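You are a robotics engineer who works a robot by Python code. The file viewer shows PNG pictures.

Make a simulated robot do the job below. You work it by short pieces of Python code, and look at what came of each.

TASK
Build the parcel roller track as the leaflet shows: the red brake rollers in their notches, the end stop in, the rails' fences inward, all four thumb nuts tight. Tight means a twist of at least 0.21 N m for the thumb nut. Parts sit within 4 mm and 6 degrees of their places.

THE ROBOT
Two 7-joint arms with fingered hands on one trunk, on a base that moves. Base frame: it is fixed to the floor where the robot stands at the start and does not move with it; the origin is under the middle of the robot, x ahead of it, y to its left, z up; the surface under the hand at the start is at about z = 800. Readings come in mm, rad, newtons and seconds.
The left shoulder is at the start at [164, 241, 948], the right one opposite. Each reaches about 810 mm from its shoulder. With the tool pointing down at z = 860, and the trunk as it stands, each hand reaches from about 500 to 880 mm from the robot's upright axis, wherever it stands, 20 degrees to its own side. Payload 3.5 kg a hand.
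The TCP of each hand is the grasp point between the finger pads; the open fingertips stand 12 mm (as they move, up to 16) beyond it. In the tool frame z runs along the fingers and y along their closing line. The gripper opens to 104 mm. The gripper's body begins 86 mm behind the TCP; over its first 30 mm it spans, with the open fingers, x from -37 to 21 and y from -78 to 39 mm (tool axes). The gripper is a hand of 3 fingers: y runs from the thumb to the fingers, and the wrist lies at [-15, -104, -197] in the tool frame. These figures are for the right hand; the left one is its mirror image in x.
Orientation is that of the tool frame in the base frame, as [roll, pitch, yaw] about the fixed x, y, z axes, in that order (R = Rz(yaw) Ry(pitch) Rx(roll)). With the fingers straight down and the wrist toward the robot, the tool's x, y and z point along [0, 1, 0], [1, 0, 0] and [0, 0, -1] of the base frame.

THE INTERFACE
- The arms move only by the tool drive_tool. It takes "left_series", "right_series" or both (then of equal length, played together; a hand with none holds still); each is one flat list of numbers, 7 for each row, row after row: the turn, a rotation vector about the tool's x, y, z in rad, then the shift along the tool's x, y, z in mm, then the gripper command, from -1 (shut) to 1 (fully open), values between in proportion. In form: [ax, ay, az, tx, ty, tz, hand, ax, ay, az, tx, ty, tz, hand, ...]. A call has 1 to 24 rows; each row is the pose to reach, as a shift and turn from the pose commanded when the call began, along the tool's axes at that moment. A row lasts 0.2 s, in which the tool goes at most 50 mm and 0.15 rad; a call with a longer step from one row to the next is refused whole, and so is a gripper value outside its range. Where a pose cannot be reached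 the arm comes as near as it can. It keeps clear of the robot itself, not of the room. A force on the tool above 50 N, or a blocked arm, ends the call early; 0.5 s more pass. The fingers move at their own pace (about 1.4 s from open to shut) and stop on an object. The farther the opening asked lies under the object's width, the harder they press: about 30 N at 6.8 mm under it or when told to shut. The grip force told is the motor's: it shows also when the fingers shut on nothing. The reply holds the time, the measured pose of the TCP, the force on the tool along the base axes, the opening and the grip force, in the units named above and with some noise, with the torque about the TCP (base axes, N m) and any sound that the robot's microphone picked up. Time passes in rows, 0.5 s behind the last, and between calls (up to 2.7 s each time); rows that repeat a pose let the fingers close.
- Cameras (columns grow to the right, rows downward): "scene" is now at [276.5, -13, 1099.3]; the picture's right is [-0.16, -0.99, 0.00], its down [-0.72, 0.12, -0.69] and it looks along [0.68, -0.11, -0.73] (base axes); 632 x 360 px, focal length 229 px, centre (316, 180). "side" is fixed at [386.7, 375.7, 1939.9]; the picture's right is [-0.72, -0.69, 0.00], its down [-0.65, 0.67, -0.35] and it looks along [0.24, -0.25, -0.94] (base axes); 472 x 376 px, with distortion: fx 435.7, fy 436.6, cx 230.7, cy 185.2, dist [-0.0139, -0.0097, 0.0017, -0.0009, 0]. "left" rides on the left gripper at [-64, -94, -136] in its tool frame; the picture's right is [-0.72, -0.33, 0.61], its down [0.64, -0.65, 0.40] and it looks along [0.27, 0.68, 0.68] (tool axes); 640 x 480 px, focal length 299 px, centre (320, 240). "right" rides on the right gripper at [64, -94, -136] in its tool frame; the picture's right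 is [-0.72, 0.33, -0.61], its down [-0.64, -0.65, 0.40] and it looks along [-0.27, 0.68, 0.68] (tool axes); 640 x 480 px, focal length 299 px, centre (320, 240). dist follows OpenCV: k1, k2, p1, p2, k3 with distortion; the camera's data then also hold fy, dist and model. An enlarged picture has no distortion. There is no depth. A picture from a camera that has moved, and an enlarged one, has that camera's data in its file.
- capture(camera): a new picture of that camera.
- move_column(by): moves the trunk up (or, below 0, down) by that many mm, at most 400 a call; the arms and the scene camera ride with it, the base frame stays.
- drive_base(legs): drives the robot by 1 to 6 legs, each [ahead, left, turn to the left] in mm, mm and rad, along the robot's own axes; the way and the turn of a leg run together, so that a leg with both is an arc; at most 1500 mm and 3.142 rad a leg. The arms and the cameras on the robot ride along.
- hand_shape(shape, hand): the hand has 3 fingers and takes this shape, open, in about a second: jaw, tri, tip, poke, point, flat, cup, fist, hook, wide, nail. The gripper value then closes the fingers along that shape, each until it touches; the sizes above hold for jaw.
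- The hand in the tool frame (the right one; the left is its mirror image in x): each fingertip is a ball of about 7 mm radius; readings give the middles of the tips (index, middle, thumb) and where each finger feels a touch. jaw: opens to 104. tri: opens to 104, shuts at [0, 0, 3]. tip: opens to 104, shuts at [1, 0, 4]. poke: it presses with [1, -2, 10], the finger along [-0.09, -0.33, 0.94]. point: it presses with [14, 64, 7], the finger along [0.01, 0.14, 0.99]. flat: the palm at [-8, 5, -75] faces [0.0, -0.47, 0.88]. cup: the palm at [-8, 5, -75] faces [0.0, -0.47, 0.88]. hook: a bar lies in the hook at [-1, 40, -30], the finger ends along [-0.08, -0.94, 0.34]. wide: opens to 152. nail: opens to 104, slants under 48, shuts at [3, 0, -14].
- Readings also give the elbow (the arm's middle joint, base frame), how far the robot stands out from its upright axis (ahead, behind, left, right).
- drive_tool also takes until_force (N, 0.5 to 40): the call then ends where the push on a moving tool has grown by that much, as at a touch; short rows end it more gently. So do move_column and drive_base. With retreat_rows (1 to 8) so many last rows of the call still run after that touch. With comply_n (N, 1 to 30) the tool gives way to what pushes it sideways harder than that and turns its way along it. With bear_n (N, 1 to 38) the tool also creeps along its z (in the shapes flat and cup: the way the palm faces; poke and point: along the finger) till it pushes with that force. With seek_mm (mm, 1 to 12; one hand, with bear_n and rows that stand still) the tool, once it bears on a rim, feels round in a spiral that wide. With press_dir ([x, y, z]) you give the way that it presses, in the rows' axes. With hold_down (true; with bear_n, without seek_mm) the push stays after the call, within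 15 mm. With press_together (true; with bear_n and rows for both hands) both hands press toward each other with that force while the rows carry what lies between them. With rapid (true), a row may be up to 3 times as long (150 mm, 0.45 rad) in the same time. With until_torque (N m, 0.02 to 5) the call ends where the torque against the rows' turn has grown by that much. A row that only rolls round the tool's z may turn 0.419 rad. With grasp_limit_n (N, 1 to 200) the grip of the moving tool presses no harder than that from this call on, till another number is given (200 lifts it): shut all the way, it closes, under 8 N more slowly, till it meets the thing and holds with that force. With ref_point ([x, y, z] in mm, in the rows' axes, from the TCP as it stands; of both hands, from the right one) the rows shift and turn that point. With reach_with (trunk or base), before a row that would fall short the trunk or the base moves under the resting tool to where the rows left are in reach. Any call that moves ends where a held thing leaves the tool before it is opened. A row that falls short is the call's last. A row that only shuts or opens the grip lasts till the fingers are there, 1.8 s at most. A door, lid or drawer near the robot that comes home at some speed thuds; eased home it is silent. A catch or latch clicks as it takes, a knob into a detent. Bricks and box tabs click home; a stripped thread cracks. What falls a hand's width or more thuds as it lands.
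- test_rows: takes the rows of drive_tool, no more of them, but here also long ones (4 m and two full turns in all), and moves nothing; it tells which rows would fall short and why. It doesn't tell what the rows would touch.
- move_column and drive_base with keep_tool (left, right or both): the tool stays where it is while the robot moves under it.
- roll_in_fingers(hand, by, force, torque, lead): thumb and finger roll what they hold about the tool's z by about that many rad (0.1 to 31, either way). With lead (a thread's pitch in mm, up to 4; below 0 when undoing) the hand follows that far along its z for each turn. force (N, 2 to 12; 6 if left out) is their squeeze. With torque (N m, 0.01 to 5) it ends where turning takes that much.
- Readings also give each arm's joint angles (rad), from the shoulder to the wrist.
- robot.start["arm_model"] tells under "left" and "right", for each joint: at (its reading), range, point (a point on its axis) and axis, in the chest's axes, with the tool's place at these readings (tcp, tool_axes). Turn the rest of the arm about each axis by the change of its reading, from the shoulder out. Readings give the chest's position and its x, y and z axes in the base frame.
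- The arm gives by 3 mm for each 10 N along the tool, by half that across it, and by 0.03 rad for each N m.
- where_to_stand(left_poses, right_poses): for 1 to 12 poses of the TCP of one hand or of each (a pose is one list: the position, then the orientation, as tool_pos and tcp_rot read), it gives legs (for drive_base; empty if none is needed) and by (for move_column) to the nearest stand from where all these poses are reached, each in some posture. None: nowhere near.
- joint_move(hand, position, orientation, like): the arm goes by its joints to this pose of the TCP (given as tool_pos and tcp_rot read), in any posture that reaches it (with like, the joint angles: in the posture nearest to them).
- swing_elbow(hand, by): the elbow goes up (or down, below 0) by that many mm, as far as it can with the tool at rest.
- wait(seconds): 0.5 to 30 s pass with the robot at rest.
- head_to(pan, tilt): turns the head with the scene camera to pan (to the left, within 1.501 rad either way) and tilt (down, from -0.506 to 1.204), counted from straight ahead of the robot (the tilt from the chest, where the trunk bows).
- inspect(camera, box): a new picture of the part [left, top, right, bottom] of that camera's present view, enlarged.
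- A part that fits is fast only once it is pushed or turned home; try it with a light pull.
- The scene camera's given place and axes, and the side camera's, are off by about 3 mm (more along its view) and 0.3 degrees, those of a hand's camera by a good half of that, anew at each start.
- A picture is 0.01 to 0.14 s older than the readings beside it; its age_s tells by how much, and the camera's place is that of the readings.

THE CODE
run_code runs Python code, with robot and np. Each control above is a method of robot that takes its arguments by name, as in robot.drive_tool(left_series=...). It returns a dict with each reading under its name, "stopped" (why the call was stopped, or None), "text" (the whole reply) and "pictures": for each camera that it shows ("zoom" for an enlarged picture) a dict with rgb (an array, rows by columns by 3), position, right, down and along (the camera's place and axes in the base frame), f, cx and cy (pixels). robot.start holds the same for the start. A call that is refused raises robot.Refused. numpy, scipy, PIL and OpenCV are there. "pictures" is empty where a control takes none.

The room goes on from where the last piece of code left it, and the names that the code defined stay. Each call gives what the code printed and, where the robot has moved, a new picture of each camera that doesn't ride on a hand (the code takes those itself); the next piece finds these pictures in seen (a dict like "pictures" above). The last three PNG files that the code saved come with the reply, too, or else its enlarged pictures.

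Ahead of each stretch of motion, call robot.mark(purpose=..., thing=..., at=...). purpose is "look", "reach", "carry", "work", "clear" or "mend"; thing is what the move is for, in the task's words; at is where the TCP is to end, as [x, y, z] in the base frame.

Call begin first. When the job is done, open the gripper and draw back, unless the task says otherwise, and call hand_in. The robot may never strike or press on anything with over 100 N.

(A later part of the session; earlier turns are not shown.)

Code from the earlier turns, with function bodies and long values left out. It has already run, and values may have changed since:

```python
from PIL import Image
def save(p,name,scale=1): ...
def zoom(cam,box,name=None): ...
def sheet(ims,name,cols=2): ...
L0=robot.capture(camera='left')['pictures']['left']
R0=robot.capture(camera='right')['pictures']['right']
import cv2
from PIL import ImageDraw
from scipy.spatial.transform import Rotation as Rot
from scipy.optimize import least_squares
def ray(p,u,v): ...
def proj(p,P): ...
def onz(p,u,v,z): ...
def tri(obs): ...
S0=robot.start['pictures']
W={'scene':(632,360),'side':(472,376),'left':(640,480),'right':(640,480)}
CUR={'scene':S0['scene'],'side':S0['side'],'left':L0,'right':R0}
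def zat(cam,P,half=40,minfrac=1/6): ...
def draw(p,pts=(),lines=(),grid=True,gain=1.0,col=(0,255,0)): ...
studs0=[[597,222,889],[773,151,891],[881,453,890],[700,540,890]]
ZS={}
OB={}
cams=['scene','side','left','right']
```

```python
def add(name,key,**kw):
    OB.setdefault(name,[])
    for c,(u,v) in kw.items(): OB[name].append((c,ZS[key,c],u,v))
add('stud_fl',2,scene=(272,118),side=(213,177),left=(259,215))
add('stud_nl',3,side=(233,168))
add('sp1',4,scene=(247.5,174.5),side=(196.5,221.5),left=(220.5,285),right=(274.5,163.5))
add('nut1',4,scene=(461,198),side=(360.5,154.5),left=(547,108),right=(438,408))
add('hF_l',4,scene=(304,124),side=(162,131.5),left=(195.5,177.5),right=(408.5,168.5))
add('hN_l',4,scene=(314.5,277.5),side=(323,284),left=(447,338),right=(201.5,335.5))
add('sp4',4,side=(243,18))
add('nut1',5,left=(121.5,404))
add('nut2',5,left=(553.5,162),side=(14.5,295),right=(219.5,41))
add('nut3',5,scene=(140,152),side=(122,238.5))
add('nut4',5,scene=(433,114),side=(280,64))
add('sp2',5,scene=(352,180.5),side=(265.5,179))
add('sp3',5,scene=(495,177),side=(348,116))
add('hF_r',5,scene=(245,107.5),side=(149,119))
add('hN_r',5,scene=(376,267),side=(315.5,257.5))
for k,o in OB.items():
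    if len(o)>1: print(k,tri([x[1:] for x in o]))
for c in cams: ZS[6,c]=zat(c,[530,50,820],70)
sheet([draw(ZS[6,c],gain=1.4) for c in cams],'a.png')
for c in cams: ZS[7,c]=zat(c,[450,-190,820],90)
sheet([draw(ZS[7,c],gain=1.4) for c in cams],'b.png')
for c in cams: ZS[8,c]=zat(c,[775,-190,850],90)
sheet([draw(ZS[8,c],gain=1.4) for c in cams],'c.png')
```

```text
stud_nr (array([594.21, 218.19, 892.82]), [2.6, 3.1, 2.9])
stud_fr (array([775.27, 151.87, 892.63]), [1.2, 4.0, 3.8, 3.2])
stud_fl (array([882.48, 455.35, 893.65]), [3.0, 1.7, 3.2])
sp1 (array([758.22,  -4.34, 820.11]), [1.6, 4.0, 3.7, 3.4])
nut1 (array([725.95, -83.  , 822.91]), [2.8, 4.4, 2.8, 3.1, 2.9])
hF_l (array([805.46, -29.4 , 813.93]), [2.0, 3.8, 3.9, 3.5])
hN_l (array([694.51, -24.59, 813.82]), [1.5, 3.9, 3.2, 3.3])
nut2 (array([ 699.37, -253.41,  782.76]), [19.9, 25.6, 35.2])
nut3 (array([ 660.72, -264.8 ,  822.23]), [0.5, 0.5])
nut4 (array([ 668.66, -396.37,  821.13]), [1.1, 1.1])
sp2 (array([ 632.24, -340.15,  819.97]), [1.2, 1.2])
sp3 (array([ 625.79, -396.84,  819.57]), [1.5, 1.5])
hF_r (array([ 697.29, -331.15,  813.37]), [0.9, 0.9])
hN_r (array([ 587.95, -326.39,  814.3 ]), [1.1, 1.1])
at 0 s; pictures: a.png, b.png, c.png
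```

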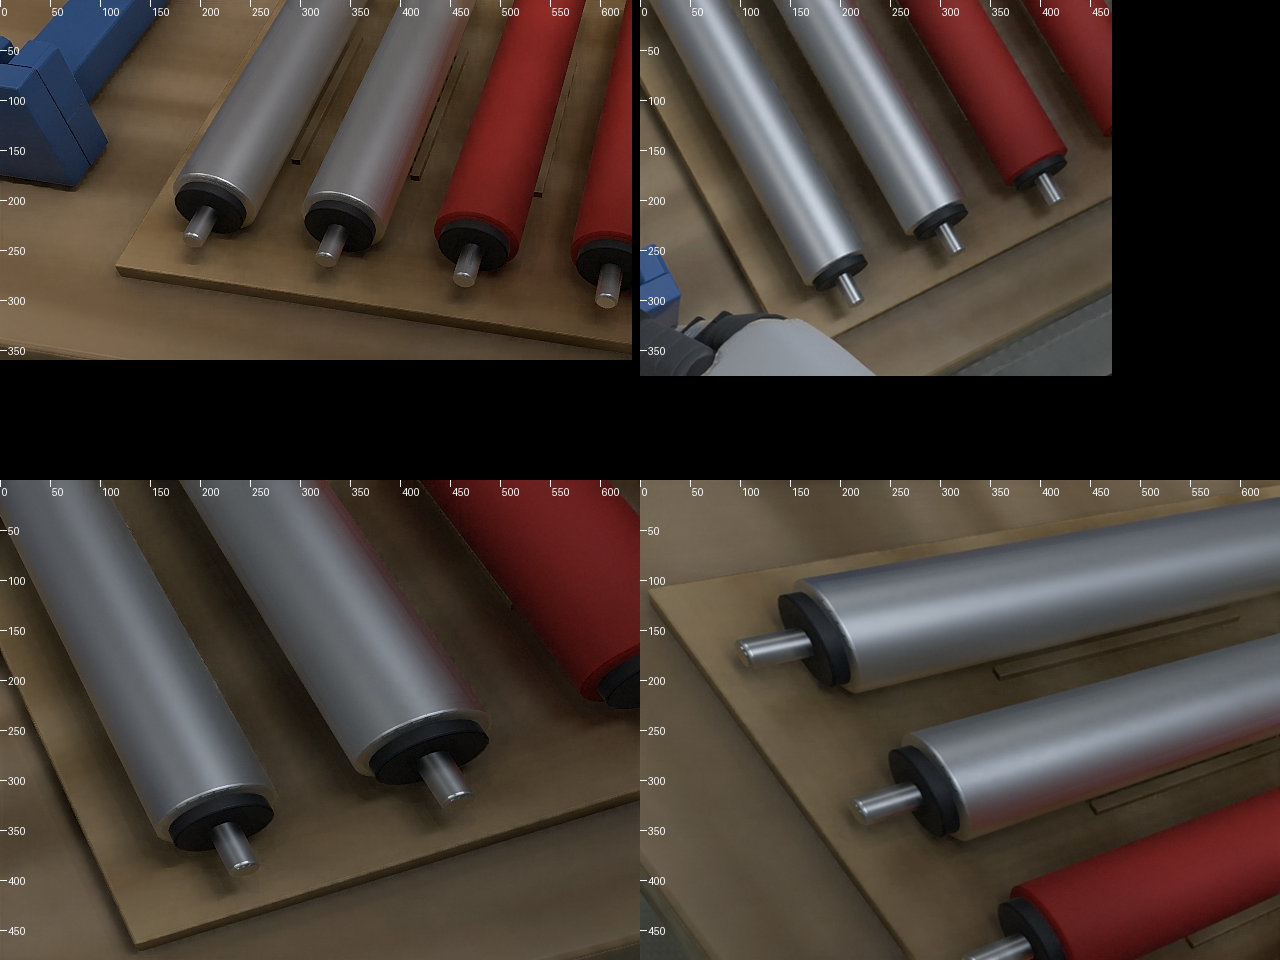

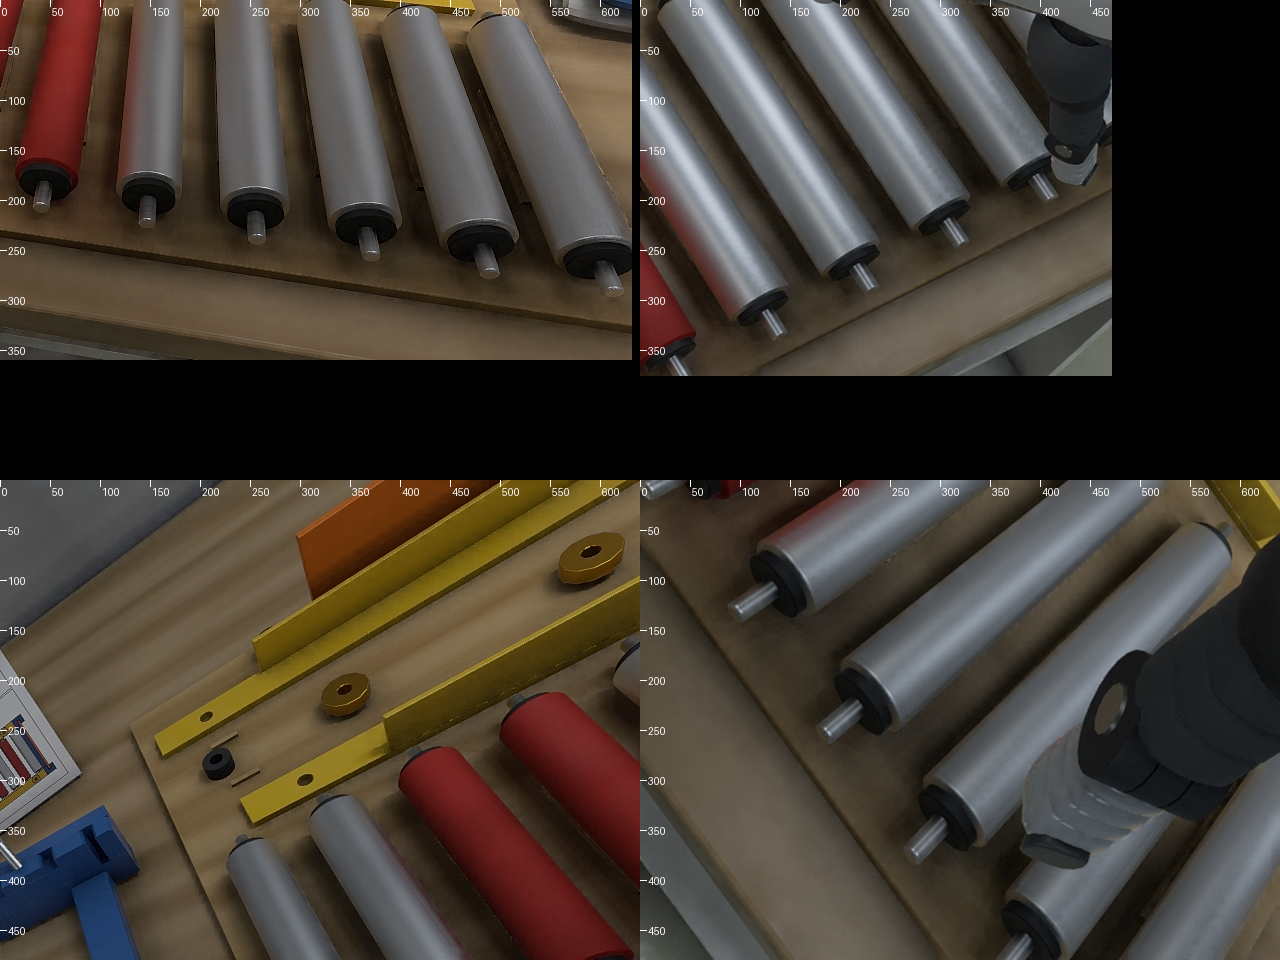

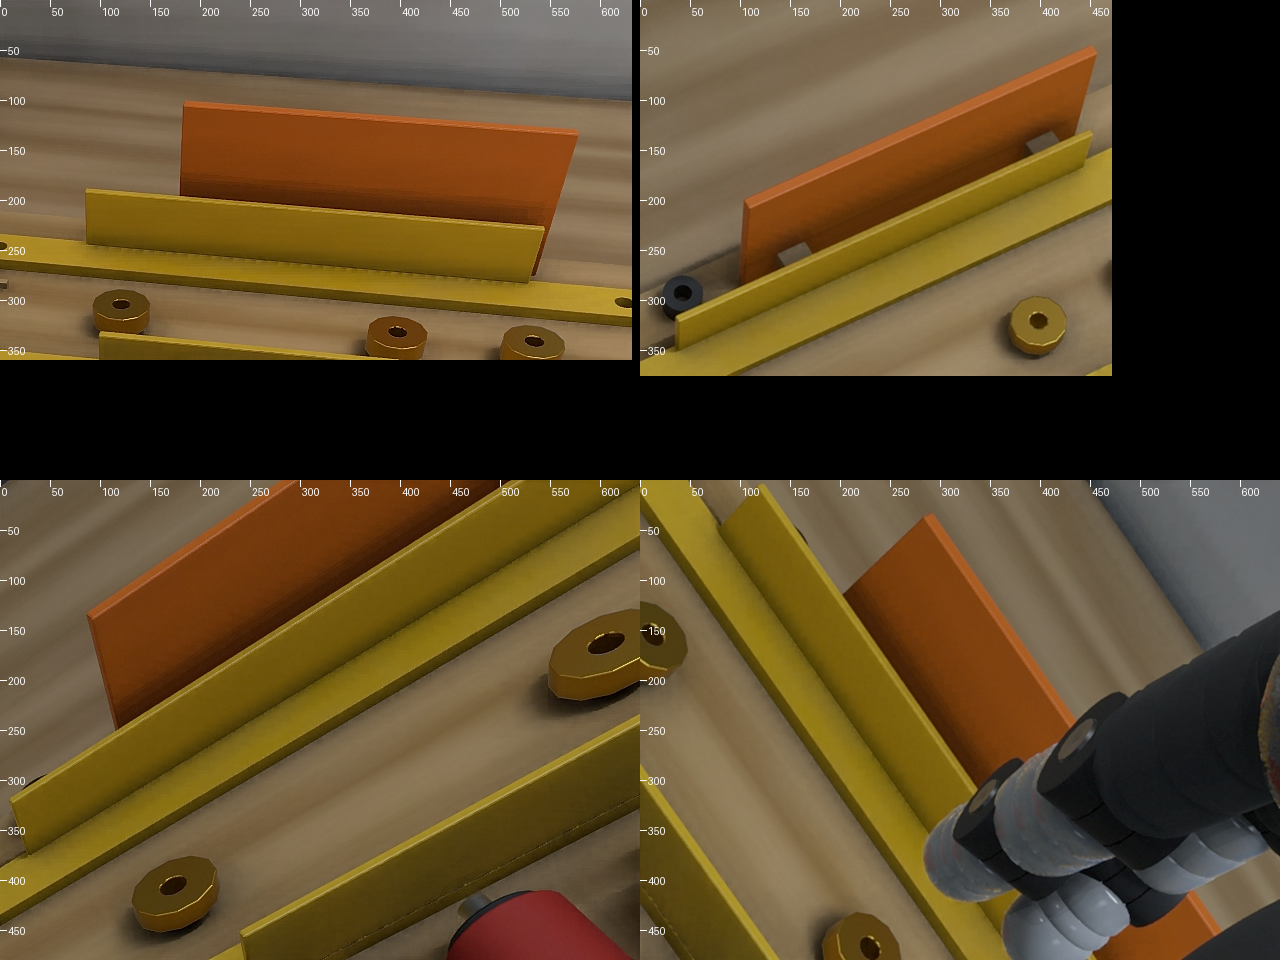

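```python
OB['nut2']=[o for o in OB['nut2'] if o[0]!='right']
add('nut3',5,right=(219.5,41))
add('nut2',8,scene=(397,331),side=(398.5,320))
add('nut3',8,scene=(534,341))
add('sp4',8,side=(42.5,293))
add('ax1',6,scene=(194,241),side=(217,303),left=(244,392),right=(103,175))
add('ax2',6,scene=(326,260),side=(317,252),left=(459,323),right=(219,333))
add('ax3',6,scene=(464,281),side=(416,202))
add('ax4',6,scene=(606,302))
add('ax4',7,scene=(41,208))
add('ax5',7,scene=(147,223),side=(141,336),right=(95,132))
add('ax6',7,scene=(257,240),side=(233,289),right=(185,255))
add('ax7',7,scene=(371,256),side=(323,243),right=(274,378))
add('ax8',7,scene=(490,273),side=(412,197))
add('ax9',7,scene=(614,291))
add('bc1',6,scene=(116,267),left=(135,463),right=(9,108))
add('es_l',8,scene=(184,102),side=(105,203),left=(88,133),right=(290,35))
add('es_r',8,scene=(577,131),side=(454,49))
add('fF_l',8,scene=(86,190),side=(37,317),left=(12,319),right=(122,6))
add('fF_r',8,scene=(544,227),side=(450,132))
add('fN_l',4,scene=(434,235),side=(426,236),right=(324,432))
add('fN_l',8,left=(241,454))
add('fN_r',5,scene=(279,204),side=(261,285))
add('fc_fr',1,scene=(541,230),side=(374,120),left=(543,110))
def corr(p,c):
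    # c: [rx,ry,rz (about cam axes, rad), tx,ty,tz (cam axes, mm)]
    A=np.stack([p['right'],p['down'],p['along']],1)
    U,_,Vt=np.linalg.svd(A);A=U@Vt
    B=A@Rot.from_rotvec(c[:3]).as_matrix()
    q=dict(p); q['right'],q['down'],q['along']=B.T; q['position']=p['position']+A@c[3:]
    return q
names=[k for k,o in OB.items() if len(set(x[0] for x in o))>1]
X0=np.array([tri([x[1:] for x in OB[k]])[0] for k in names])
sig={'scene':(0.005,3),'side':(0.005,3),'left':(0.003,1.7),'right':(0.003,1.7)}
def resf(x):
    C={c:x[6*i:6*i+6] for i,c in enumerate(cams)}; X=x[24:].reshape(-1,3); r=[]
    for k,P in zip(names,X):
        for c,p,u,v in OB[k]:
            r+=list((proj(corr(p,C[c]),P)-[u+.5,v+.5])/1.2)
    for c in cams:
        r+=list(C[c][:3]/sig[c][0])+list(C[c][3:]/(sig[c][1]*np.array([1,1,1.5])))
    # same heights
    for grp in (['stud_nr','stud_fr','stud_fl'],['nut1','nut2','nut3','nut4'],['sp1','sp2','sp3'],['hF_l','hF_r','hN_l','hN_r'],['ax1','ax2','ax3','ax5','ax6','ax7','ax8']):
        z=np.array([X[names.index(g),2] for g in grp]); r+=list((z-z.mean())/0.2)
    return np.array(r)
sol=least_squares(resf,np.r_[np.zeros(24),X0.ravel()],x_scale=np.r_[np.tile([.005]*3+[3]*3,4),np.ones(X0.size)],loss='soft_l1')
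CC={c:sol.x[6*i:6*i+6] for i,c in enumerate(cams)}
for c in cams: print(c,np.degrees(CC[c][:3]),CC[c][3:])
PT={k:P for k,P in zip(names,sol.x[24:].reshape(-1,3))}
for k in names: print(k,PT[k],[np.round(proj(corr(p,CC[c]),PT[k])-[u+.5,v+.5],1).tolist() for c,p,u,v in OB[k]])
```

```text
scene [ 0.13  0.17 -0.13] [-1.62 -1.34 -3.62]
side [ 0.28 -0.13  0.04] [-0.95  0.84 -2.88]
left [-0.02 -0.    0.18] [ 1.61 -1.4   1.86]
right [ 0.22 -0.13  0.02] [-0.67  0.28 -1.72]
stud_nr [596.53 218.33 893.52] [[0.1, 0.2], [-0.1, -0.9], [-0.1, 0.4]]
stud_fr [777.01 152.73 893.52] [[0.0, 2.4], [0.2, 0.1], [0.1, 0.3], [0.9, -0.7]]
stud_fl [886.44 456.39 893.45] [[0.2, -0.6], [0.4, 2.5], [-0.5, -0.8]]
sp1 [760.96  -4.   820.17] [[0.0, 0.2], [-0.3, -0.1], [0.2, 0.1], [0.0, -0.1]]
nut1 [728.28 -83.26 822.24] [[-0.2, -0.6], [-0.7, 0.1], [0.1, -0.1], [-0.1, 0.7], [0.0, 0.2]]
hF_l [808.58 -29.2  813.86] [[-0.4, -0.1], [-0.2, 0.0], [0.0, -0.2], [-0.1, 0.4]]
hN_l [696.95 -24.34 813.87] [[0.3, -0.1], [0.1, -0.2], [-0.1, 0.3], [-0.0, 0.1]]
nut2 [ 684.11 -207.93  822.23] [[-0.0, -0.3], [-0.4, 0.1], [0.4, 0.2], [-0.2, 0.3]]
nut3 [ 666.57 -268.28  822.22] [[-0.3, 0.0], [0.1, 0.2], [0.2, 0.2], [-0.0, -0.4]]
nut4 [ 673.97 -400.72  822.22] [[-0.4, -0.1], [0.6, -0.1]]
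sp2 [ 637.73 -344.43  820.15] [[0.2, -0.2], [-0.2, 0.2]]
sp3 [ 630.97 -401.45  820.15] [[0.1, -0.1], [-0.1, 0.1]]
hF_r [ 703.26 -335.19  813.86] [[0.1, -0.1], [-0.1, 0.1]]
hN_r [ 593.23 -330.92  813.85] [[-0.1, -0.2], [0.3, 0.1]]
ax1 [506.37  94.73 822.83] [[-1.0, 0.6], [-0.4, 0.5], [0.5, -1.0], [0.2, -0.1]]
ax2 [489.68  46.08 822.83] [[0.6, 0.9], [0.7, 0.1], [-0.4, -0.9], [-0.4, -0.4]]
ax3 [473.12  -2.18 822.81] [[-0.4, -0.3], [0.6, -0.1]]
ax5 [439.41 -99.03 822.87] [[-0.6, 0.6], [-1.2, 0.1], [0.7, 0.8]]
ax6 [ 422.56 -147.98  822.84] [[0.3, -0.2], [-0.8, 0.3], [0.1, 0.4]]
ax7 [ 405.73 -196.94  822.83] [[1.3, 0.5], [0.2, 0.1], [-0.2, -1.3]]
ax8 [ 389.43 -245.61  822.83] [[0.3, -0.2], [-0.2, 0.2]]
bc1 [513.05 128.62 806.38] [[-0.2, -1.8], [-0.2, 0.4], [-0.1, 0.9]]
es_l [ 809.03 -128.36  883.15] [[0.3, -0.1], [0.4, -1.3], [0.5, 1.0], [-0.2, -0.8]]
es_r [ 745.76 -307.1   883.61] [[-0.1, 0.0], [0.1, -0.1]]
fF_l [804.65 -77.8  843.24] [[1.2, -0.0], [0.1, 0.4], [-0.5, 0.1], [0.1, -0.2]]
fF_r [ 728.97 -294.44  844.21] [[-0.6, 0.1], [0.5, -0.3]]
fN_l [671.63 -65.04 843.8 ] [[0.1, -0.0], [-0.8, -1.6], [-1.3, -0.1], [0.5, -0.4]]
fN_r [ 596.92 -282.11  844.8 ] [[-0.5, 0.1], [0.7, -0.4]]
fc_fr [764.51  79.06 859.35] [[-0.0, -0.2], [0.1, -0.6], [0.1, 0.5]]
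at 0 s; pictures: none, as the robot has not moved
```

```python
def cz(cam,p): return corr(p,CC[cam])
PT['stud_nl']=onz(cz('side',ZS[3,'side']),233.5,168.5,893.5)
PT['sp4']=onz(cz('side',ZS[8,'side']),43,293.5,820.15)
print(PT['stud_nl'],PT['sp4'])
St=np.array([PT[k] for k in ['stud_nr','stud_fr','stud_nl','stud_fl']])
Fc=St.mean(0)[:2]
ub=(St[2]+St[3]-St[0]-St[1])[:2]; ua=(St[1]+St[3]-St[0]-St[2])[:2]
print(np.linalg.norm(ub)/2,np.linalg.norm(ua)/2,np.degrees(np.arctan2(ub[0],ub[1])),np.degrees(np.arctan2(-ua[1],ua[0])),Fc)
Fth=-np.radians(19.85)
def FR(a,b,z):
    c,s=np.cos(Fth),np.sin(Fth); return np.array([Fc[0]+c*a-s*b,Fc[1]+s*a+c*b,z+0*np.array(a)])
def toF(P):
    c,s=np.cos(Fth),np.sin(Fth); d=np.array(P)[:2]-Fc; return np.array([c*d[0]+s*d[1],-s*d[0]+c*d[1],P[2]])
for k in ['stud_nr','stud_fr','stud_nl','stud_fl','fc_fr']: print(k,toF(PT[k]))
def ortho(cam,F,arange,brange,z,res=4,pics=None,gain=1.4,step=10):
    # image: up = +a, left = +b
    A=np.arange(arange[1],arange[0],-1/res)-.5/res; B=np.arange(brange[1],brange[0],-1/res)-.5/res
    BB,AA=np.meshgrid(B,A); P=F(AA.ravel(),BB.ravel(),z).T
    out=np.zeros((len(A),len(B),3),np.uint8)
    if pics is None:
        pics=[]
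        for b in np.arange(brange[0]+35,brange[1]+34,70):
            for a in np.arange(arange[0]+30,arange[1]+29,60):
                pics.append(cz(cam,zat(cam,F(a,b,z),55)))
    for p in pics:
        uv=proj(p,P)-.5; h,w=p['rgb'].shape[:2]
        m=((uv[:,0]>1)&(uv[:,0]<w-2)&(uv[:,1]>1)&(uv[:,1]<h-2)).reshape(AA.shape)
        im=cv2.remap(np.asarray(p['rgb']),uv[:,0].reshape(AA.shape).astype(np.float32),uv[:,1].reshape(AA.shape).astype(np.float32),cv2.INTER_CUBIC)
        out[m]=im[m]
    im=Image.fromarray(np.clip(255*(out/255.)**(1/gain),0,255).astype(np.uint8)); d=ImageDraw.Draw(im)
    for b in np.arange(np.ceil(brange[0]/step)*step,brange[1],step):
        x=(brange[1]-b)*res-.5; d.line([x,0,x,8],fill=(255,255,255)); d.text((x-8,9),str(int(b)),fill=(255,255,255))
    for a in np.arange(np.ceil(arange[0]/step)*step,arange[1],step):
        y=(arange[1]-a)*res-.5; d.line([0,y,8,y],fill=(255,255,255)); d.text((10,y-5),str(int(a)),fill=(255,255,255))
    return np.array(im)
o=[ortho(c,FR,ar,(-245,245),859.4,res=3,step=20) for ar in [(65,125),(-125,-65)] for c in ['side','scene','left']]
sheet(o,'a.png',1)
```

```text
[706.19 522.31 893.5 ] [820.98 -99.09 820.15]
322.96708504797687 191.97050416981347 19.826728305776278 20.030951236250193 [741.54 337.44]
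stud_nr [ -95.95 -161.28  893.52]
stud_fr [  96.08 -161.69  893.52]
stud_nl [-96.02 161.88 893.5 ]
stud_fl [ 95.89 161.08 893.45]
fc_fr [ 109.34 -235.23  859.35]
at 0 s; pictures: a.png
```

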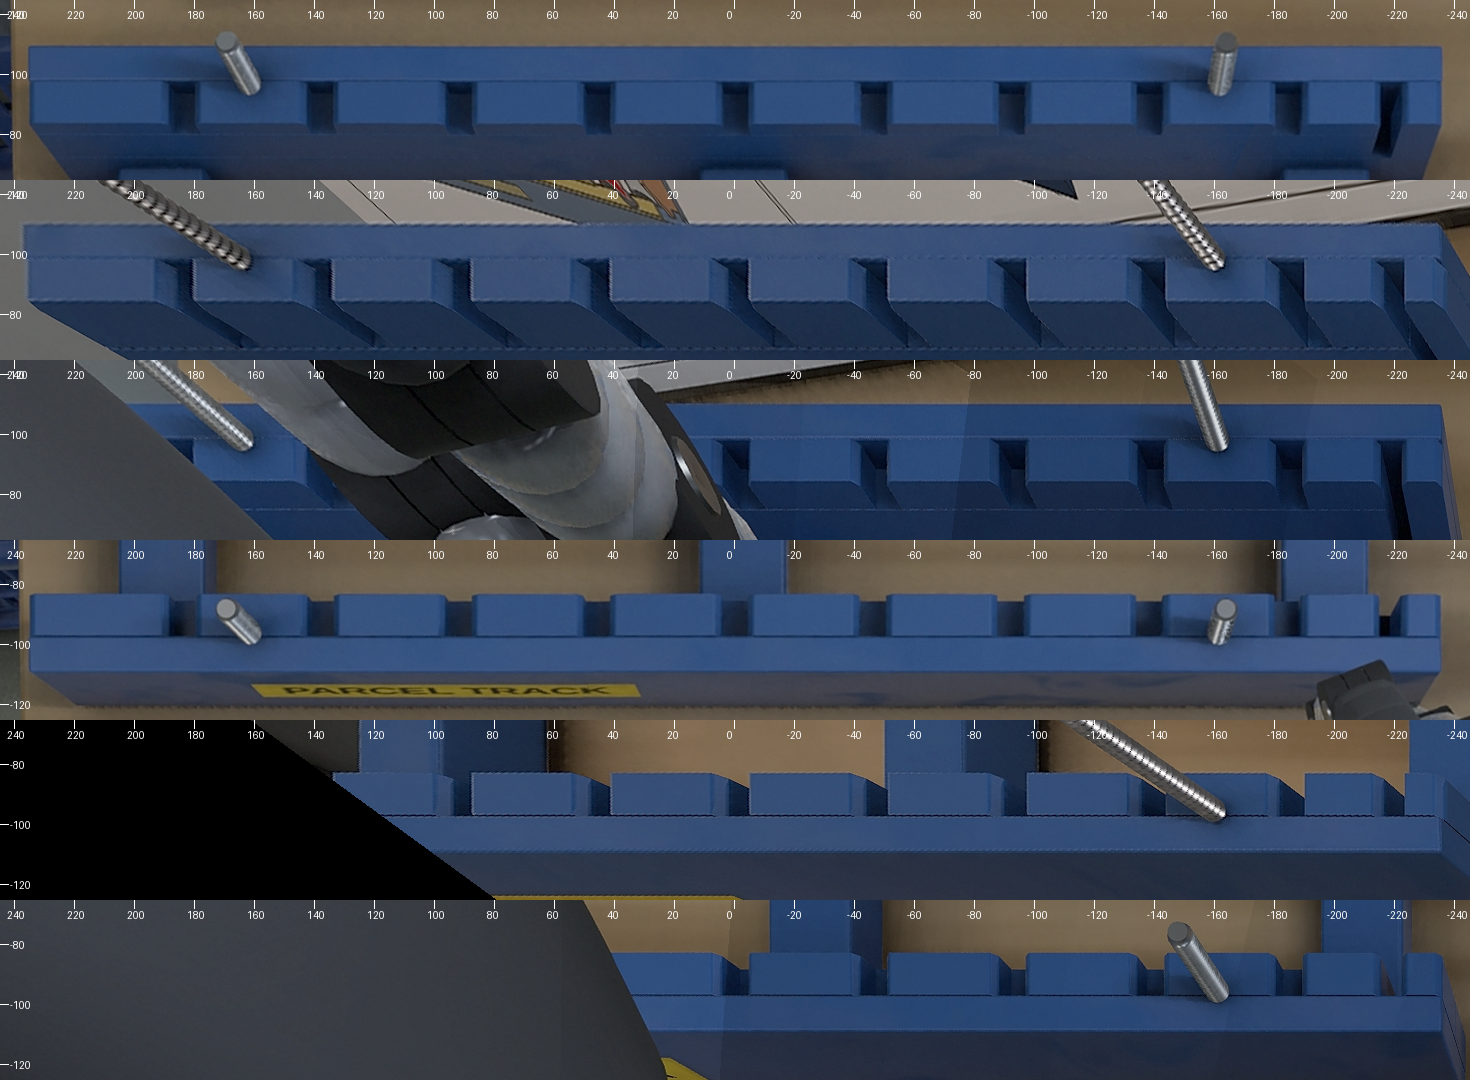

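```python
Bth=-np.radians(18.95); Bc=PT['ax5'][:2].copy()
def BR(a,b,z):
    c,s=np.cos(Bth),np.sin(Bth); return np.array([Bc[0]+c*a-s*b,Bc[1]+s*a+c*b,z+0*np.array(a)])
def toB(P):
    c,s=np.cos(Bth),np.sin(Bth); d=np.array(P)[:2]-Bc; return np.array([c*d[0]+s*d[1],-s*d[0]+c*d[1],P[2]])
PT['ax4']=onz(cz('scene',ZS[6,'scene']),606.5,302.5,822.83)
PT['ax9']=onz(cz('scene',ZS[7,'scene']),614.5,291.5,822.83)
for k in PT:
    if not k.startswith('stud'): print(k,toB(PT[k]))
sheet([ortho('side',BR,(-20,210),(-245,245),822.8,res=3,step=20)],'a.png',1)
sheet([ortho('side',BR,(200,390),(-245,245),813.8,res=3,step=20)],'b.png',1)
sheet([ortho('scene',BR,(-20,210),(-245,245),822.8,res=3,step=20)],'c.png',1)
```

```text
sp1 [273.26 194.3  820.17]
nut1 [268.09 108.73 822.24]
hF_l [326.48 185.93 813.86]
hN_l [219.33 154.28 813.87]
nut2 [266.8  -23.53 822.23]
nut3 [269.8  -86.31 822.22]
nut4 [ 319.81 -209.17  822.22]
sp2 [ 267.26 -167.7   820.15]
sp3 [ 279.39 -223.82  820.15]
hF_r [ 326.24 -137.68  813.86]
hN_r [ 220.79 -169.37  813.85]
ax1 [  0.41 205.   822.83]
ax2 [  0.42 153.57 822.83]
ax3 [  0.43 102.54 822.81]
ax5 [  0.     0.   822.87]
ax6 [ -0.05 -51.77 822.84]
ax7 [  -0.07 -103.54  822.83]
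ax8 [   0.33 -154.86  822.83]
bc1 [ -4.29 239.23 806.38]
es_l [359.11  92.29 883.15]
es_r [357.32 -97.31 883.61]
fF_l [338.55 138.69 843.24]
fF_r [337.32 -90.79 844.21]
fN_l [208.59 107.56 843.8 ]
fN_r [ 208.42 -122.01  844.8 ]
fc_fr [249.65 274.01 859.35]
sp4 [360.9  123.86 820.15]
ax4 [  0.12  51.23 822.83]
ax9 [   0.19 -206.57  822.83]
at 0 s; pictures: a.png, b.png, c.png
```

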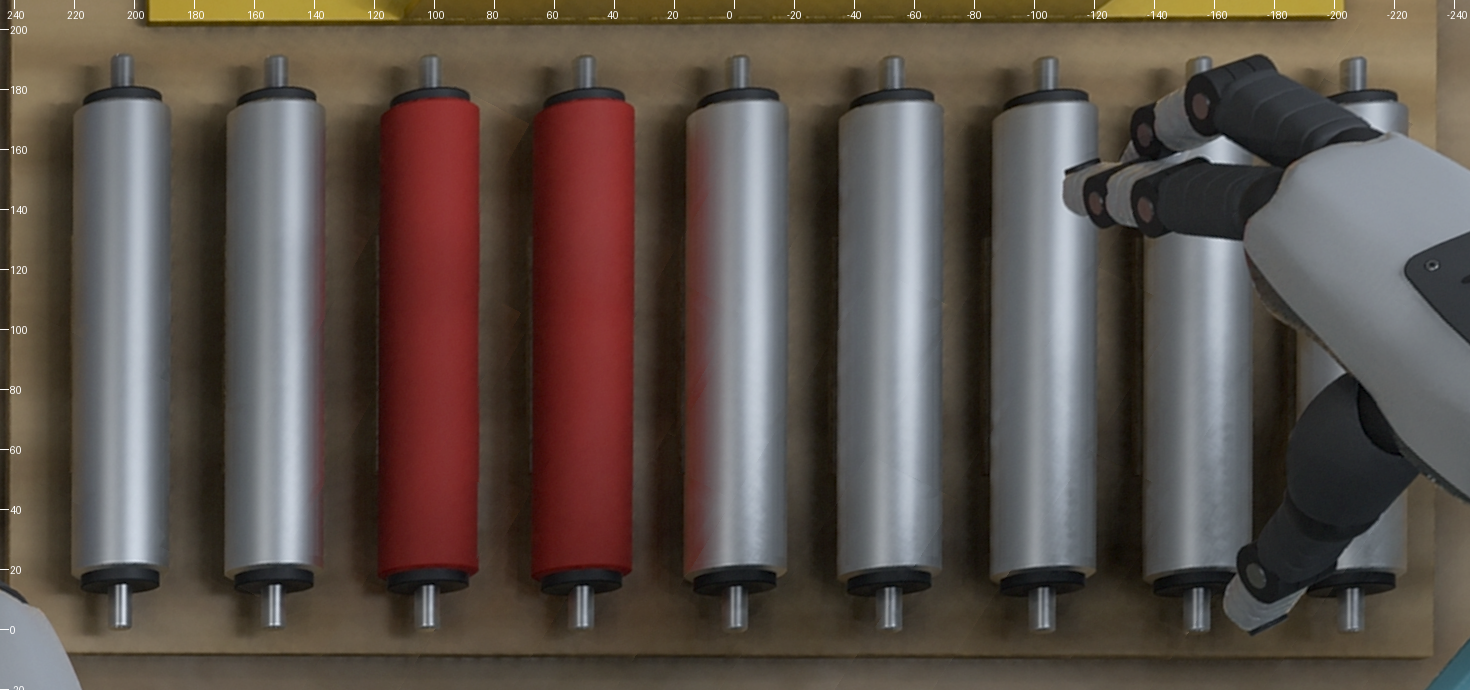

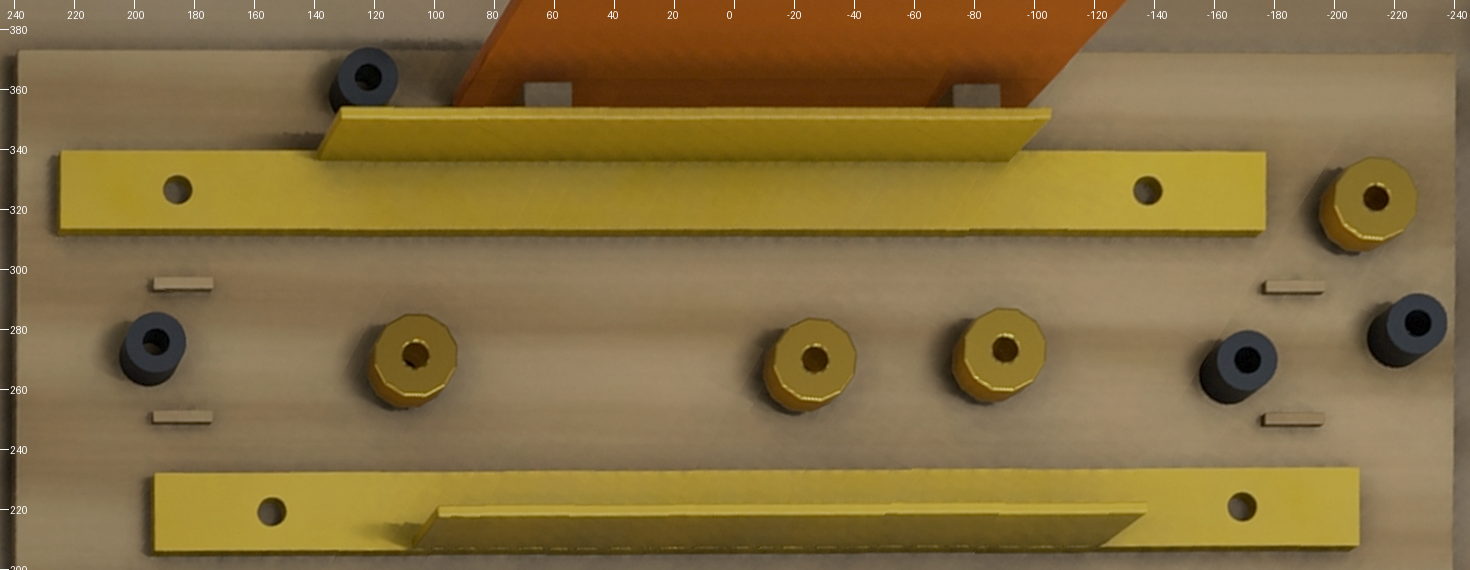

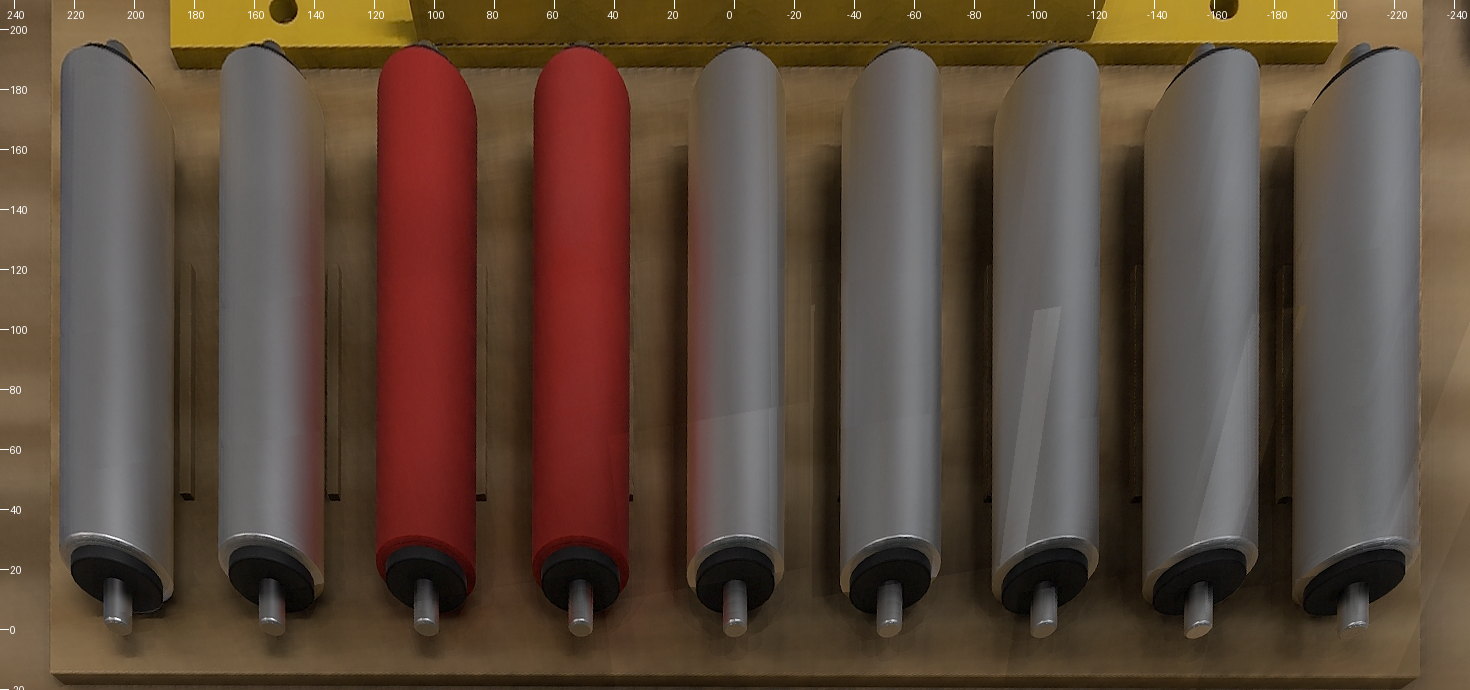

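```python
AM=robot.start['arm_model']
ST=robot.start
def Rdown(psi):
    # tool z down, tool y at heading psi (base frame)
    y=np.array([np.cos(psi),np.sin(psi),0]); z=np.array([0,0,-1.]); return np.stack([np.cross(y,z),y,z],1)
def pose6(P,R): return list(map(float,P))+list(map(float,Rot.from_matrix(R).as_euler('xyz')))
def fk(hand,q,full=False):
    m=AM[hand]; R=np.eye(3); t=np.zeros(3); pts=[];axs=[]
    for i in range(7):
        ax=np.array(m['axis'][i]); ax=ax/np.linalg.norm(ax); p=np.array(m['point'][i])
        pts.append(R@p+t); axs.append(R@ax)
        Ri=Rot.from_rotvec(ax*(q[i]-m['at'][i])).as_matrix()
        t=R@(p-Ri@p)+t; R=R@Ri
    T=R@np.array(m['tool_axes']).T; P=R@np.array(m['tcp'])+t
    return (P,T,np.array(pts),np.array(axs)) if full else (P,T)
def chest(r): return np.array(r['chest position']),np.array(r['chest axes']).T
cp,cR=chest(ST)
for h in ['left','right']:
    P,T=fk(h,ST[h+'_joint angles']); print(cp+cR@P,ST[h+'_tool_pos'],(cR@T).round(3))
print(cR)
rol=[BR(95.2,b,824) for b in [205,153.6,102.5,51.2,0,-51.6,-103.3,-154.9,-206.5]]
notch=[FR(0,b,856) for b in [184,138,92,46,0,-46,-92,-138,-184]]
print(np.array(rol),np.array(notch))
Rr=Rdown(Bth+np.pi/2); Rl=Rdown(Bth-np.pi/2)
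for name,kw in [('R all',dict(right_poses=[pose6(rol[0],Rr),pose6(rol[8],Rr),pose6(notch[0],Rr),pose6(notch[8],Rr)])),
  ('L all',dict(left_poses=[pose6(rol[0],Rl),pose6(rol[8],Rl),pose6(notch[0],Rl),pose6(notch[8],Rl)])),
  ('L 0,4 -> 0,4',dict(left_poses=[pose6(rol[0],Rl),pose6(rol[4],Rl),pose6(notch[0],Rl),pose6(notch[4],Rl)])),
  ('R 0,4 -> 0,4',dict(right_poses=[pose6(rol[0],Rr),pose6(rol[4],Rr),pose6(notch[0],Rr),pose6(notch[4],Rr)])),
  ('R 2,8 -> 3,8',dict(right_poses=[pose6(rol[2],Rr),pose6(rol[8],Rr),pose6(notch[3],Rr),pose6(notch[8],Rr)])),
  ]:
    r=robot.where_to_stand(**kw); print(name,r['text'])
```

```text
[ 449.36  223.74 1112.87] [448.9, 223.3, 1112.7] [[-0.  1. -0.]
 [ 1.  0. -0.]
 [-0. -0. -1.]]
[ 451.5  -138.82 1047.33] [451.1, -138.2, 1047.2] [[-0.  1.  0.]
 [ 1.  0. -0.]
 [-0.  0. -1.]]
[[ 0.91  0.    0.41]
 [ 0.    1.    0.  ]
 [-0.41  0.    0.91]]
[[ 596.03   63.94  824.  ]
 [ 579.33   15.33  824.  ]
 [ 562.74  -33.    824.  ]
 [ 546.08  -81.52  824.  ]
 [ 529.45 -129.95  824.  ]
 [ 512.7  -178.75  824.  ]
 [ 495.91 -227.65  824.  ]
 [ 479.15 -276.45  824.  ]
 [ 462.39 -325.25  824.  ]] [[804.02 510.51 856.  ]
 [788.4  467.24 856.  ]
 [772.78 423.98 856.  ]
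 [757.16 380.71 856.  ]
 [741.54 337.44 856.  ]
 [725.92 294.18 856.  ]
 [710.3  250.91 856.  ]
 [694.68 207.64 856.  ]
 [679.06 164.37 856.  ]]
R all legs: [[150.0, 225.0, 0.0], [0.0, 0.0, 0.524]]
by: 100.0
L all legs: [[225.0, 225.0, 0.0], [0.0, 0.0, -1.047]]
by: 200.0
L 0,4 -> 0,4 legs: [[225.0, 225.0, 0.0], [0.0, 0.0, -0.524]]
by: 100.0
R 0,4 -> 0,4 legs: [[225.0, 450.0, 0.0]]
by: 0.0
R 2,8 -> 3,8 legs: [[150.0, 225.0, 0.0], [0.0, 0.0, 0.262]]
by: 0.0
at 0 s; pictures: scene, side
```

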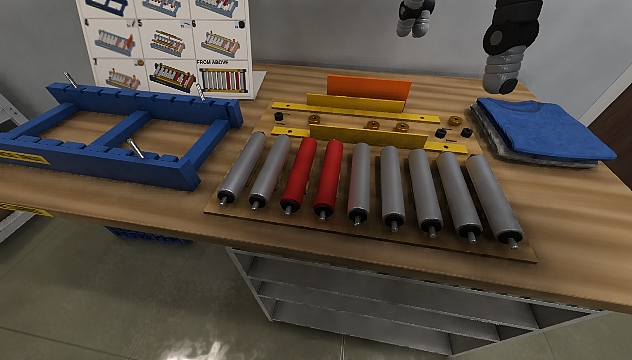

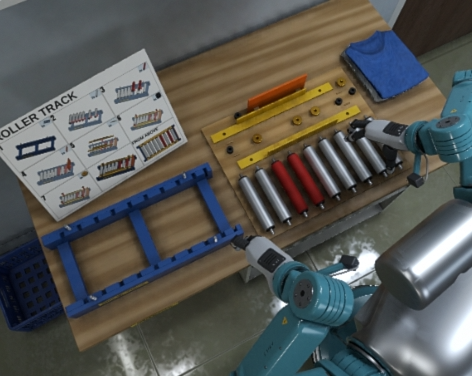

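```python
sc=cz('scene',S0['scene']); sd=cz('side',S0['side'])
for u,v in [(0,200),(200,234),(400,272),(630,308)]: print('edge',toB(onz(sc,u,v,800)))
for u,v in [(80,350),(245,263),(20,185),(370,2),(447,100)]: print('edge side',toB(onz(sd,u,v,800)))
for u,v in [(270,320),(450,355)]: print('shelf floor',toB(onz(sc,u,v,0)))
print('robot',toB([0,0,0]),'frame centre',toB(FR(0,0,856)))
def fkj(hand,q):
    P,T,pts,axs=fk(hand,q,True)
    J=np.vstack([np.cross(axs,P-pts).T,axs.T]); return P,T,J,pts
RNG={h:np.array(AM[h]['range']) for h in AM}
# fast fk
def _rod(ax,th):
    x,y,z=ax;c=np.cos(th);s=np.sin(th);C=1-c
    return np.array([[c+x*x*C,x*y*C-z*s,x*z*C+y*s],[y*x*C+z*s,c+y*y*C,y*z*C-x*s],[z*x*C-y*s,z*y*C+x*s,c+z*z*C]])
_M={h:(np.array(AM[h]['axis'])/np.linalg.norm(AM[h]['axis'],axis=1)[:,None],np.array(AM[h]['point']),np.array(AM[h]['at']),np.array(AM[h]['tcp']),Rot.from_matrix(np.array(AM[h]['tool_axes']).T).as_matrix()) for h in AM}
def fk(hand,q,full=False):
    A,Pp,at,tcp,TA=_M[hand]; R=np.eye(3); t=np.zeros(3); pts=np.zeros((7,3));axs=np.zeros((7,3))
    for i in range(7):
        pts[i]=R@Pp[i]+t; axs[i]=R@A[i]; Ri=_rod(A[i],q[i]-at[i]); t=R@(Pp[i]-Ri@Pp[i])+t; R=R@Ri
    return (R@tcp+t,R@TA,pts,axs) if full else (R@tcp+t,R@TA)
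def ik(hand,Pc,Tc,q0,it=40,pull=0.3):
    q=np.array(q0,float); lo,hi=RNG[hand].T; mid=(lo+hi)/2; hw=(hi-lo)/2
    for k in range(it):
        P,T,J,pts=fkj(hand,q); e=np.r_[(Pc-P)/300,cv2.Rodrigues(Tc@T.T)[0].ravel()]; J=J.copy(); J[:3]/=300
        Ji=J.T@np.linalg.inv(J@J.T+1e-3*np.eye(6)); dq=Ji@e
        if k<it-6: dq+=(np.eye(7)-Ji@J)@(-pull*((q-mid)/hw)**5)
        n=np.abs(dq).max(); 
        if n>0.4: dq*=0.4/n
        q=np.clip(q+dq,lo,hi)
    P,T,J,pts=fkj(hand,q); err=np.linalg.norm(Pc-P)+100*np.linalg.norm(cv2.Rodrigues(Tc@T.T)[0])
    return q,err,min((q-lo).min(),(hi-q).min()),pts
import time
t=time.time()
for dz in [0,120]:
  for psi,nm in [(np.pi/2,'y left'),(np.pi/4,'45'),(0,'y fwd')]:
    print('right',nm,dz)
    ys=np.arange(600,-701,-100); print('    ',' '.join('%5d'%y for y in ys))
    for x in [900,800,700,600,500,400]:
        row=[]
        for y in ys:
            q,err,m,pts=ik('right',cR.T@(np.array([x,y,835])-cp-[0,0,dz]),cR.T@Rdown(psi),ST['right_joint angles'],it=25)
            row.append('%5.2f'%m if err<2 else '    .')
        print(x,' '.join(row))
print(time.time()-t)
```

```text
edge [-36.4  589.15 800.  ]
edge [-39.47 227.82 800.  ]
edge [-47.42 -60.92 800.  ]
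edge [ -45.33 -329.15  800.  ]
edge side [-34.3  765.39 800.  ]
edge side [-29.69 304.66 800.  ]
edge side [453.05 766.25 800.  ]
edge side [ 553.26 -477.04  800.  ]
edge side [ 128.11 -473.97  800.  ]
shelf floor [ 14.3  254.93   0.  ]
shelf floor [  16.96 -464.6     0.  ]
robot [-447.76  -49.03    0.  ] frame centre [144.01 510.93 856.  ]
right y left 0
       600   500   400   300   200   100     0  -100  -200  -300  -400  -500  -600  -700
900     .     .     .     .     .     .     .     .     .     .     .     .     .     .
800     .     .     .     .     .     .     .     .     .     .     .     .     .     .
700     .     .     .     .     .     .  0.40  0.45  0.35  0.19     .     .     .     .
600     .     .     .     .  0.06  0.45  0.64  0.58  0.49  0.36  0.21     .     .     .
500     .     .     .     .  0.26  0.58  0.62  0.51  0.53  0.46  0.30  0.09     .     .
400     .     .     .     .  0.28  0.48  0.24  0.12  0.14  0.30  0.40  0.17     .     .
right 45 0
       600   500   400   300   200   100     0  -100  -200  -300  -400  -500  -600  -700
900     .     .     .     .     .     .     .     .     .     .     .     .     .     .
800     .     .     .     .     .     .     .  0.31  0.36     .     .     .     .     .
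700     .     .     .     .     .  0.34  0.66  0.76  0.74  0.68  0.58     .     .     .
600     .     .     .     .  0.18  0.52  0.74  0.62  0.61  0.72  0.67  0.52     .     .
500     .     .     .     .  0.24  0.56  0.35  0.21  0.21  0.33  0.57  0.62  0.39     .
400     .     .     .     .  0.18  0.33  0.05     .     .  0.02  0.29  0.59  0.41  0.06
right y fwd 0
       600   500   400   300   200   100     0  -100  -200  -300  -400  -500  -600  -700
900     .     .     .     .     .     .     .     .     .     .     .     .     .     .
800     .     .     .     .     .     .  0.11  0.57  0.74  0.77  0.66     .     .     .
700     .     .     .     .     .  0.20  0.56  0.57  0.61  0.67  0.73  0.77  0.44     .
600     .     .     .     .     .  0.33  0.47  0.47  0.43  0.46  0.61  0.78  0.77  0.16
500     .     .     .     .     .  0.33  0.39  0.16  0.05  0.08  0.26  0.54  0.80  0.69
400     .     .     .     .     .  0.23  0.15     .     .     .  0.00  0.32  0.49  0.67
right y left 120
       600   500   400   300   200   100     0  -100  -200  -300  -400  -500  -600  -700
900     .     .     .     .     .     .     .     .     .     .     .     .     .     .
800     .     .     .     .     .     .     .     .     .     .     .     .     .     .
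700     .     .     .     .     .     .  0.44  0.62  0.52  0.38     .     .     .     .
600     .     .     .     .  0.09  0.48  0.77  0.76  0.68  0.56  0.41  0.16     .     .
500     .     .     .     .  0.28  0.61  0.58  0.48  0.50  0.63  0.59  0.38  0.04     .
400     .     .     .     .  0.30  0.44  0.20  0.08  0.10  0.26  0.53  0.49  0.24     .
right 45 120
       600   500   400   300   200   100     0  -100  -200  -300  -400  -500  -600  -700
900     .     .     .     .     .     .     .     .     .     .     .     .     .     .
800     .     .     .     .     .     .     .  0.46  0.49     .     .     .     .     .
700     .     .     .     .     .  0.37  0.68  0.94  0.97  0.93  0.82     .     .     .
600     .     .     .     .  0.20  0.54  0.71  0.58  0.58  0.69  0.92  0.83  0.34     .
500     .     .     .     .  0.24  0.57  0.32  0.17  0.17  0.29  0.54  0.73  0.61     .
400     .     .     .     .  0.16  0.30  0.00     .     .     .  0.26  0.57  0.64  0.43
right y fwd 120
       600   500   400   300   200   100     0  -100  -200  -300  -400  -500  -600  -700
900     .     .     .     .     .     .     .     .     .     .     .     .     .     .
800     .     .     .     .     .     .  0.21  0.60  0.84  0.96  0.72     .     .     .
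700     .     .     .     .     .  0.21  0.57  0.69  0.77  0.88  1.00  1.07  0.55     .
600     .     .     .     .     .  0.33  0.51  0.49  0.39  0.42  0.57  0.84  1.12  0.37
500     .     .     .     .     .  0.30  0.35  0.12  0.00  0.04  0.22  0.51  0.78  0.79
400     .     .     .     .     .  0.14  0.11     .     .     .     .  0.28  0.47  0.63
7.872184991836548
at 0 s; pictures: none, as the robot has not moved
```

```python
z=zoom('side',[230,170,472,376])
circ=lambda c,r,zz:[[c[0]+r*np.cos(t),c[1]+r*np.sin(t),zz] for t in np.linspace(0,2*np.pi,40)]
save(draw(cz('side',z),pts=[cp,[164,241,948],[164,-241,948],[0,0,0],[0,0,800]],lines=[circ([0,0],300,100)],gain=1.6),'a.png',2)
psiB=Bth; psiF=Fth
need=[]
for i in [0,4,8]: need.append(('rol%d'%i,rol[i],[psiB+np.pi/2]))
for i in [0,4,8]: need.append(('n%d'%i,notch[i],[psiF+np.pi/2]))
need.append(('n0hi',notch[0]+[0,0,60],[psiF+np.pi/2]))
need.append(('es',BR(358,0,870),[psiB]))
need.append(('slot',FR(0,-218,920),[psiF+np.pi/2]))
need.append(('rF',BR(338,24,835),[psiB])); need.append(('rN',BR(208,-7,835),[psiB]))
need.append(('rFp',FR(-85,0,890),[psiF])); need.append(('rNp',FR(85,0,890),[psiF]))
need.append(('sp3',PT['sp3'],[psiB,psiB-.5])); need.append(('nut4',PT['nut4'],[psiB,psiB-.5]))
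for k in ['stud_nr','stud_fr','stud_nl','stud_fl']: need.append((k,PT[k],[psiF+.6,psiF+1.1]))
def Rz(t): return Rot.from_euler('z',t).as_matrix()
def evalstand(a,b,head,dz,verbose=False,hand='right',cp_=None,cR_=None):
    cp_=cp if cp_ is None else cp_; cR_=cR if cR_ is None else cR_
    o=BR(a,b,0); H=Rz(Bth+head); cP=o+H@(cp_+[0,0,dz]); cM=H@cR_; out=[]
    for nm,P,ps in need:
        best=-1
        for psi in ps:
            q,err,m,pts=ik(hand,cM.T@(P-cP),cM.T@Rdown(psi),ST[hand+'_joint angles'],it=22)
            best=max(best,m if err<2 else -err/100)
        out.append(best)
    if verbose: print({n[0]:round(float(v),2) for n,v in zip(need,out)})
    return min(out),need[int(np.argmin(out))][0]
t=time.time()
for a in [-380]:
  for head in [20,35,50]:
    print(a,head,[(b,)+tuple(map(lambda x:round(x,2) if not isinstance(x,str) else x,evalstand(a,b,np.radians(head),100))) for b in [200,280,360,440]])
print(time.time()-t)
```

```text
-380 20 [(200, -1, 'n0'), (280, np.float64(-0.36), 'stud_nr'), (360, -1, 'stud_nr'), (440, -1, 'stud_nr')]
-380 35 [(200, np.float64(-0.49), 'stud_nr'), (280, -1, 'stud_nr'), (360, -1, 'stud_nr'), (440, -1, 'stud_nr')]
-380 50 [(200, -1, 'stud_nr'), (280, -1, 'rN'), (360, -1, 'rN'), (440, -1, 'rol8')]
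4.479968786239624
at 0 s; pictures: a.png
```

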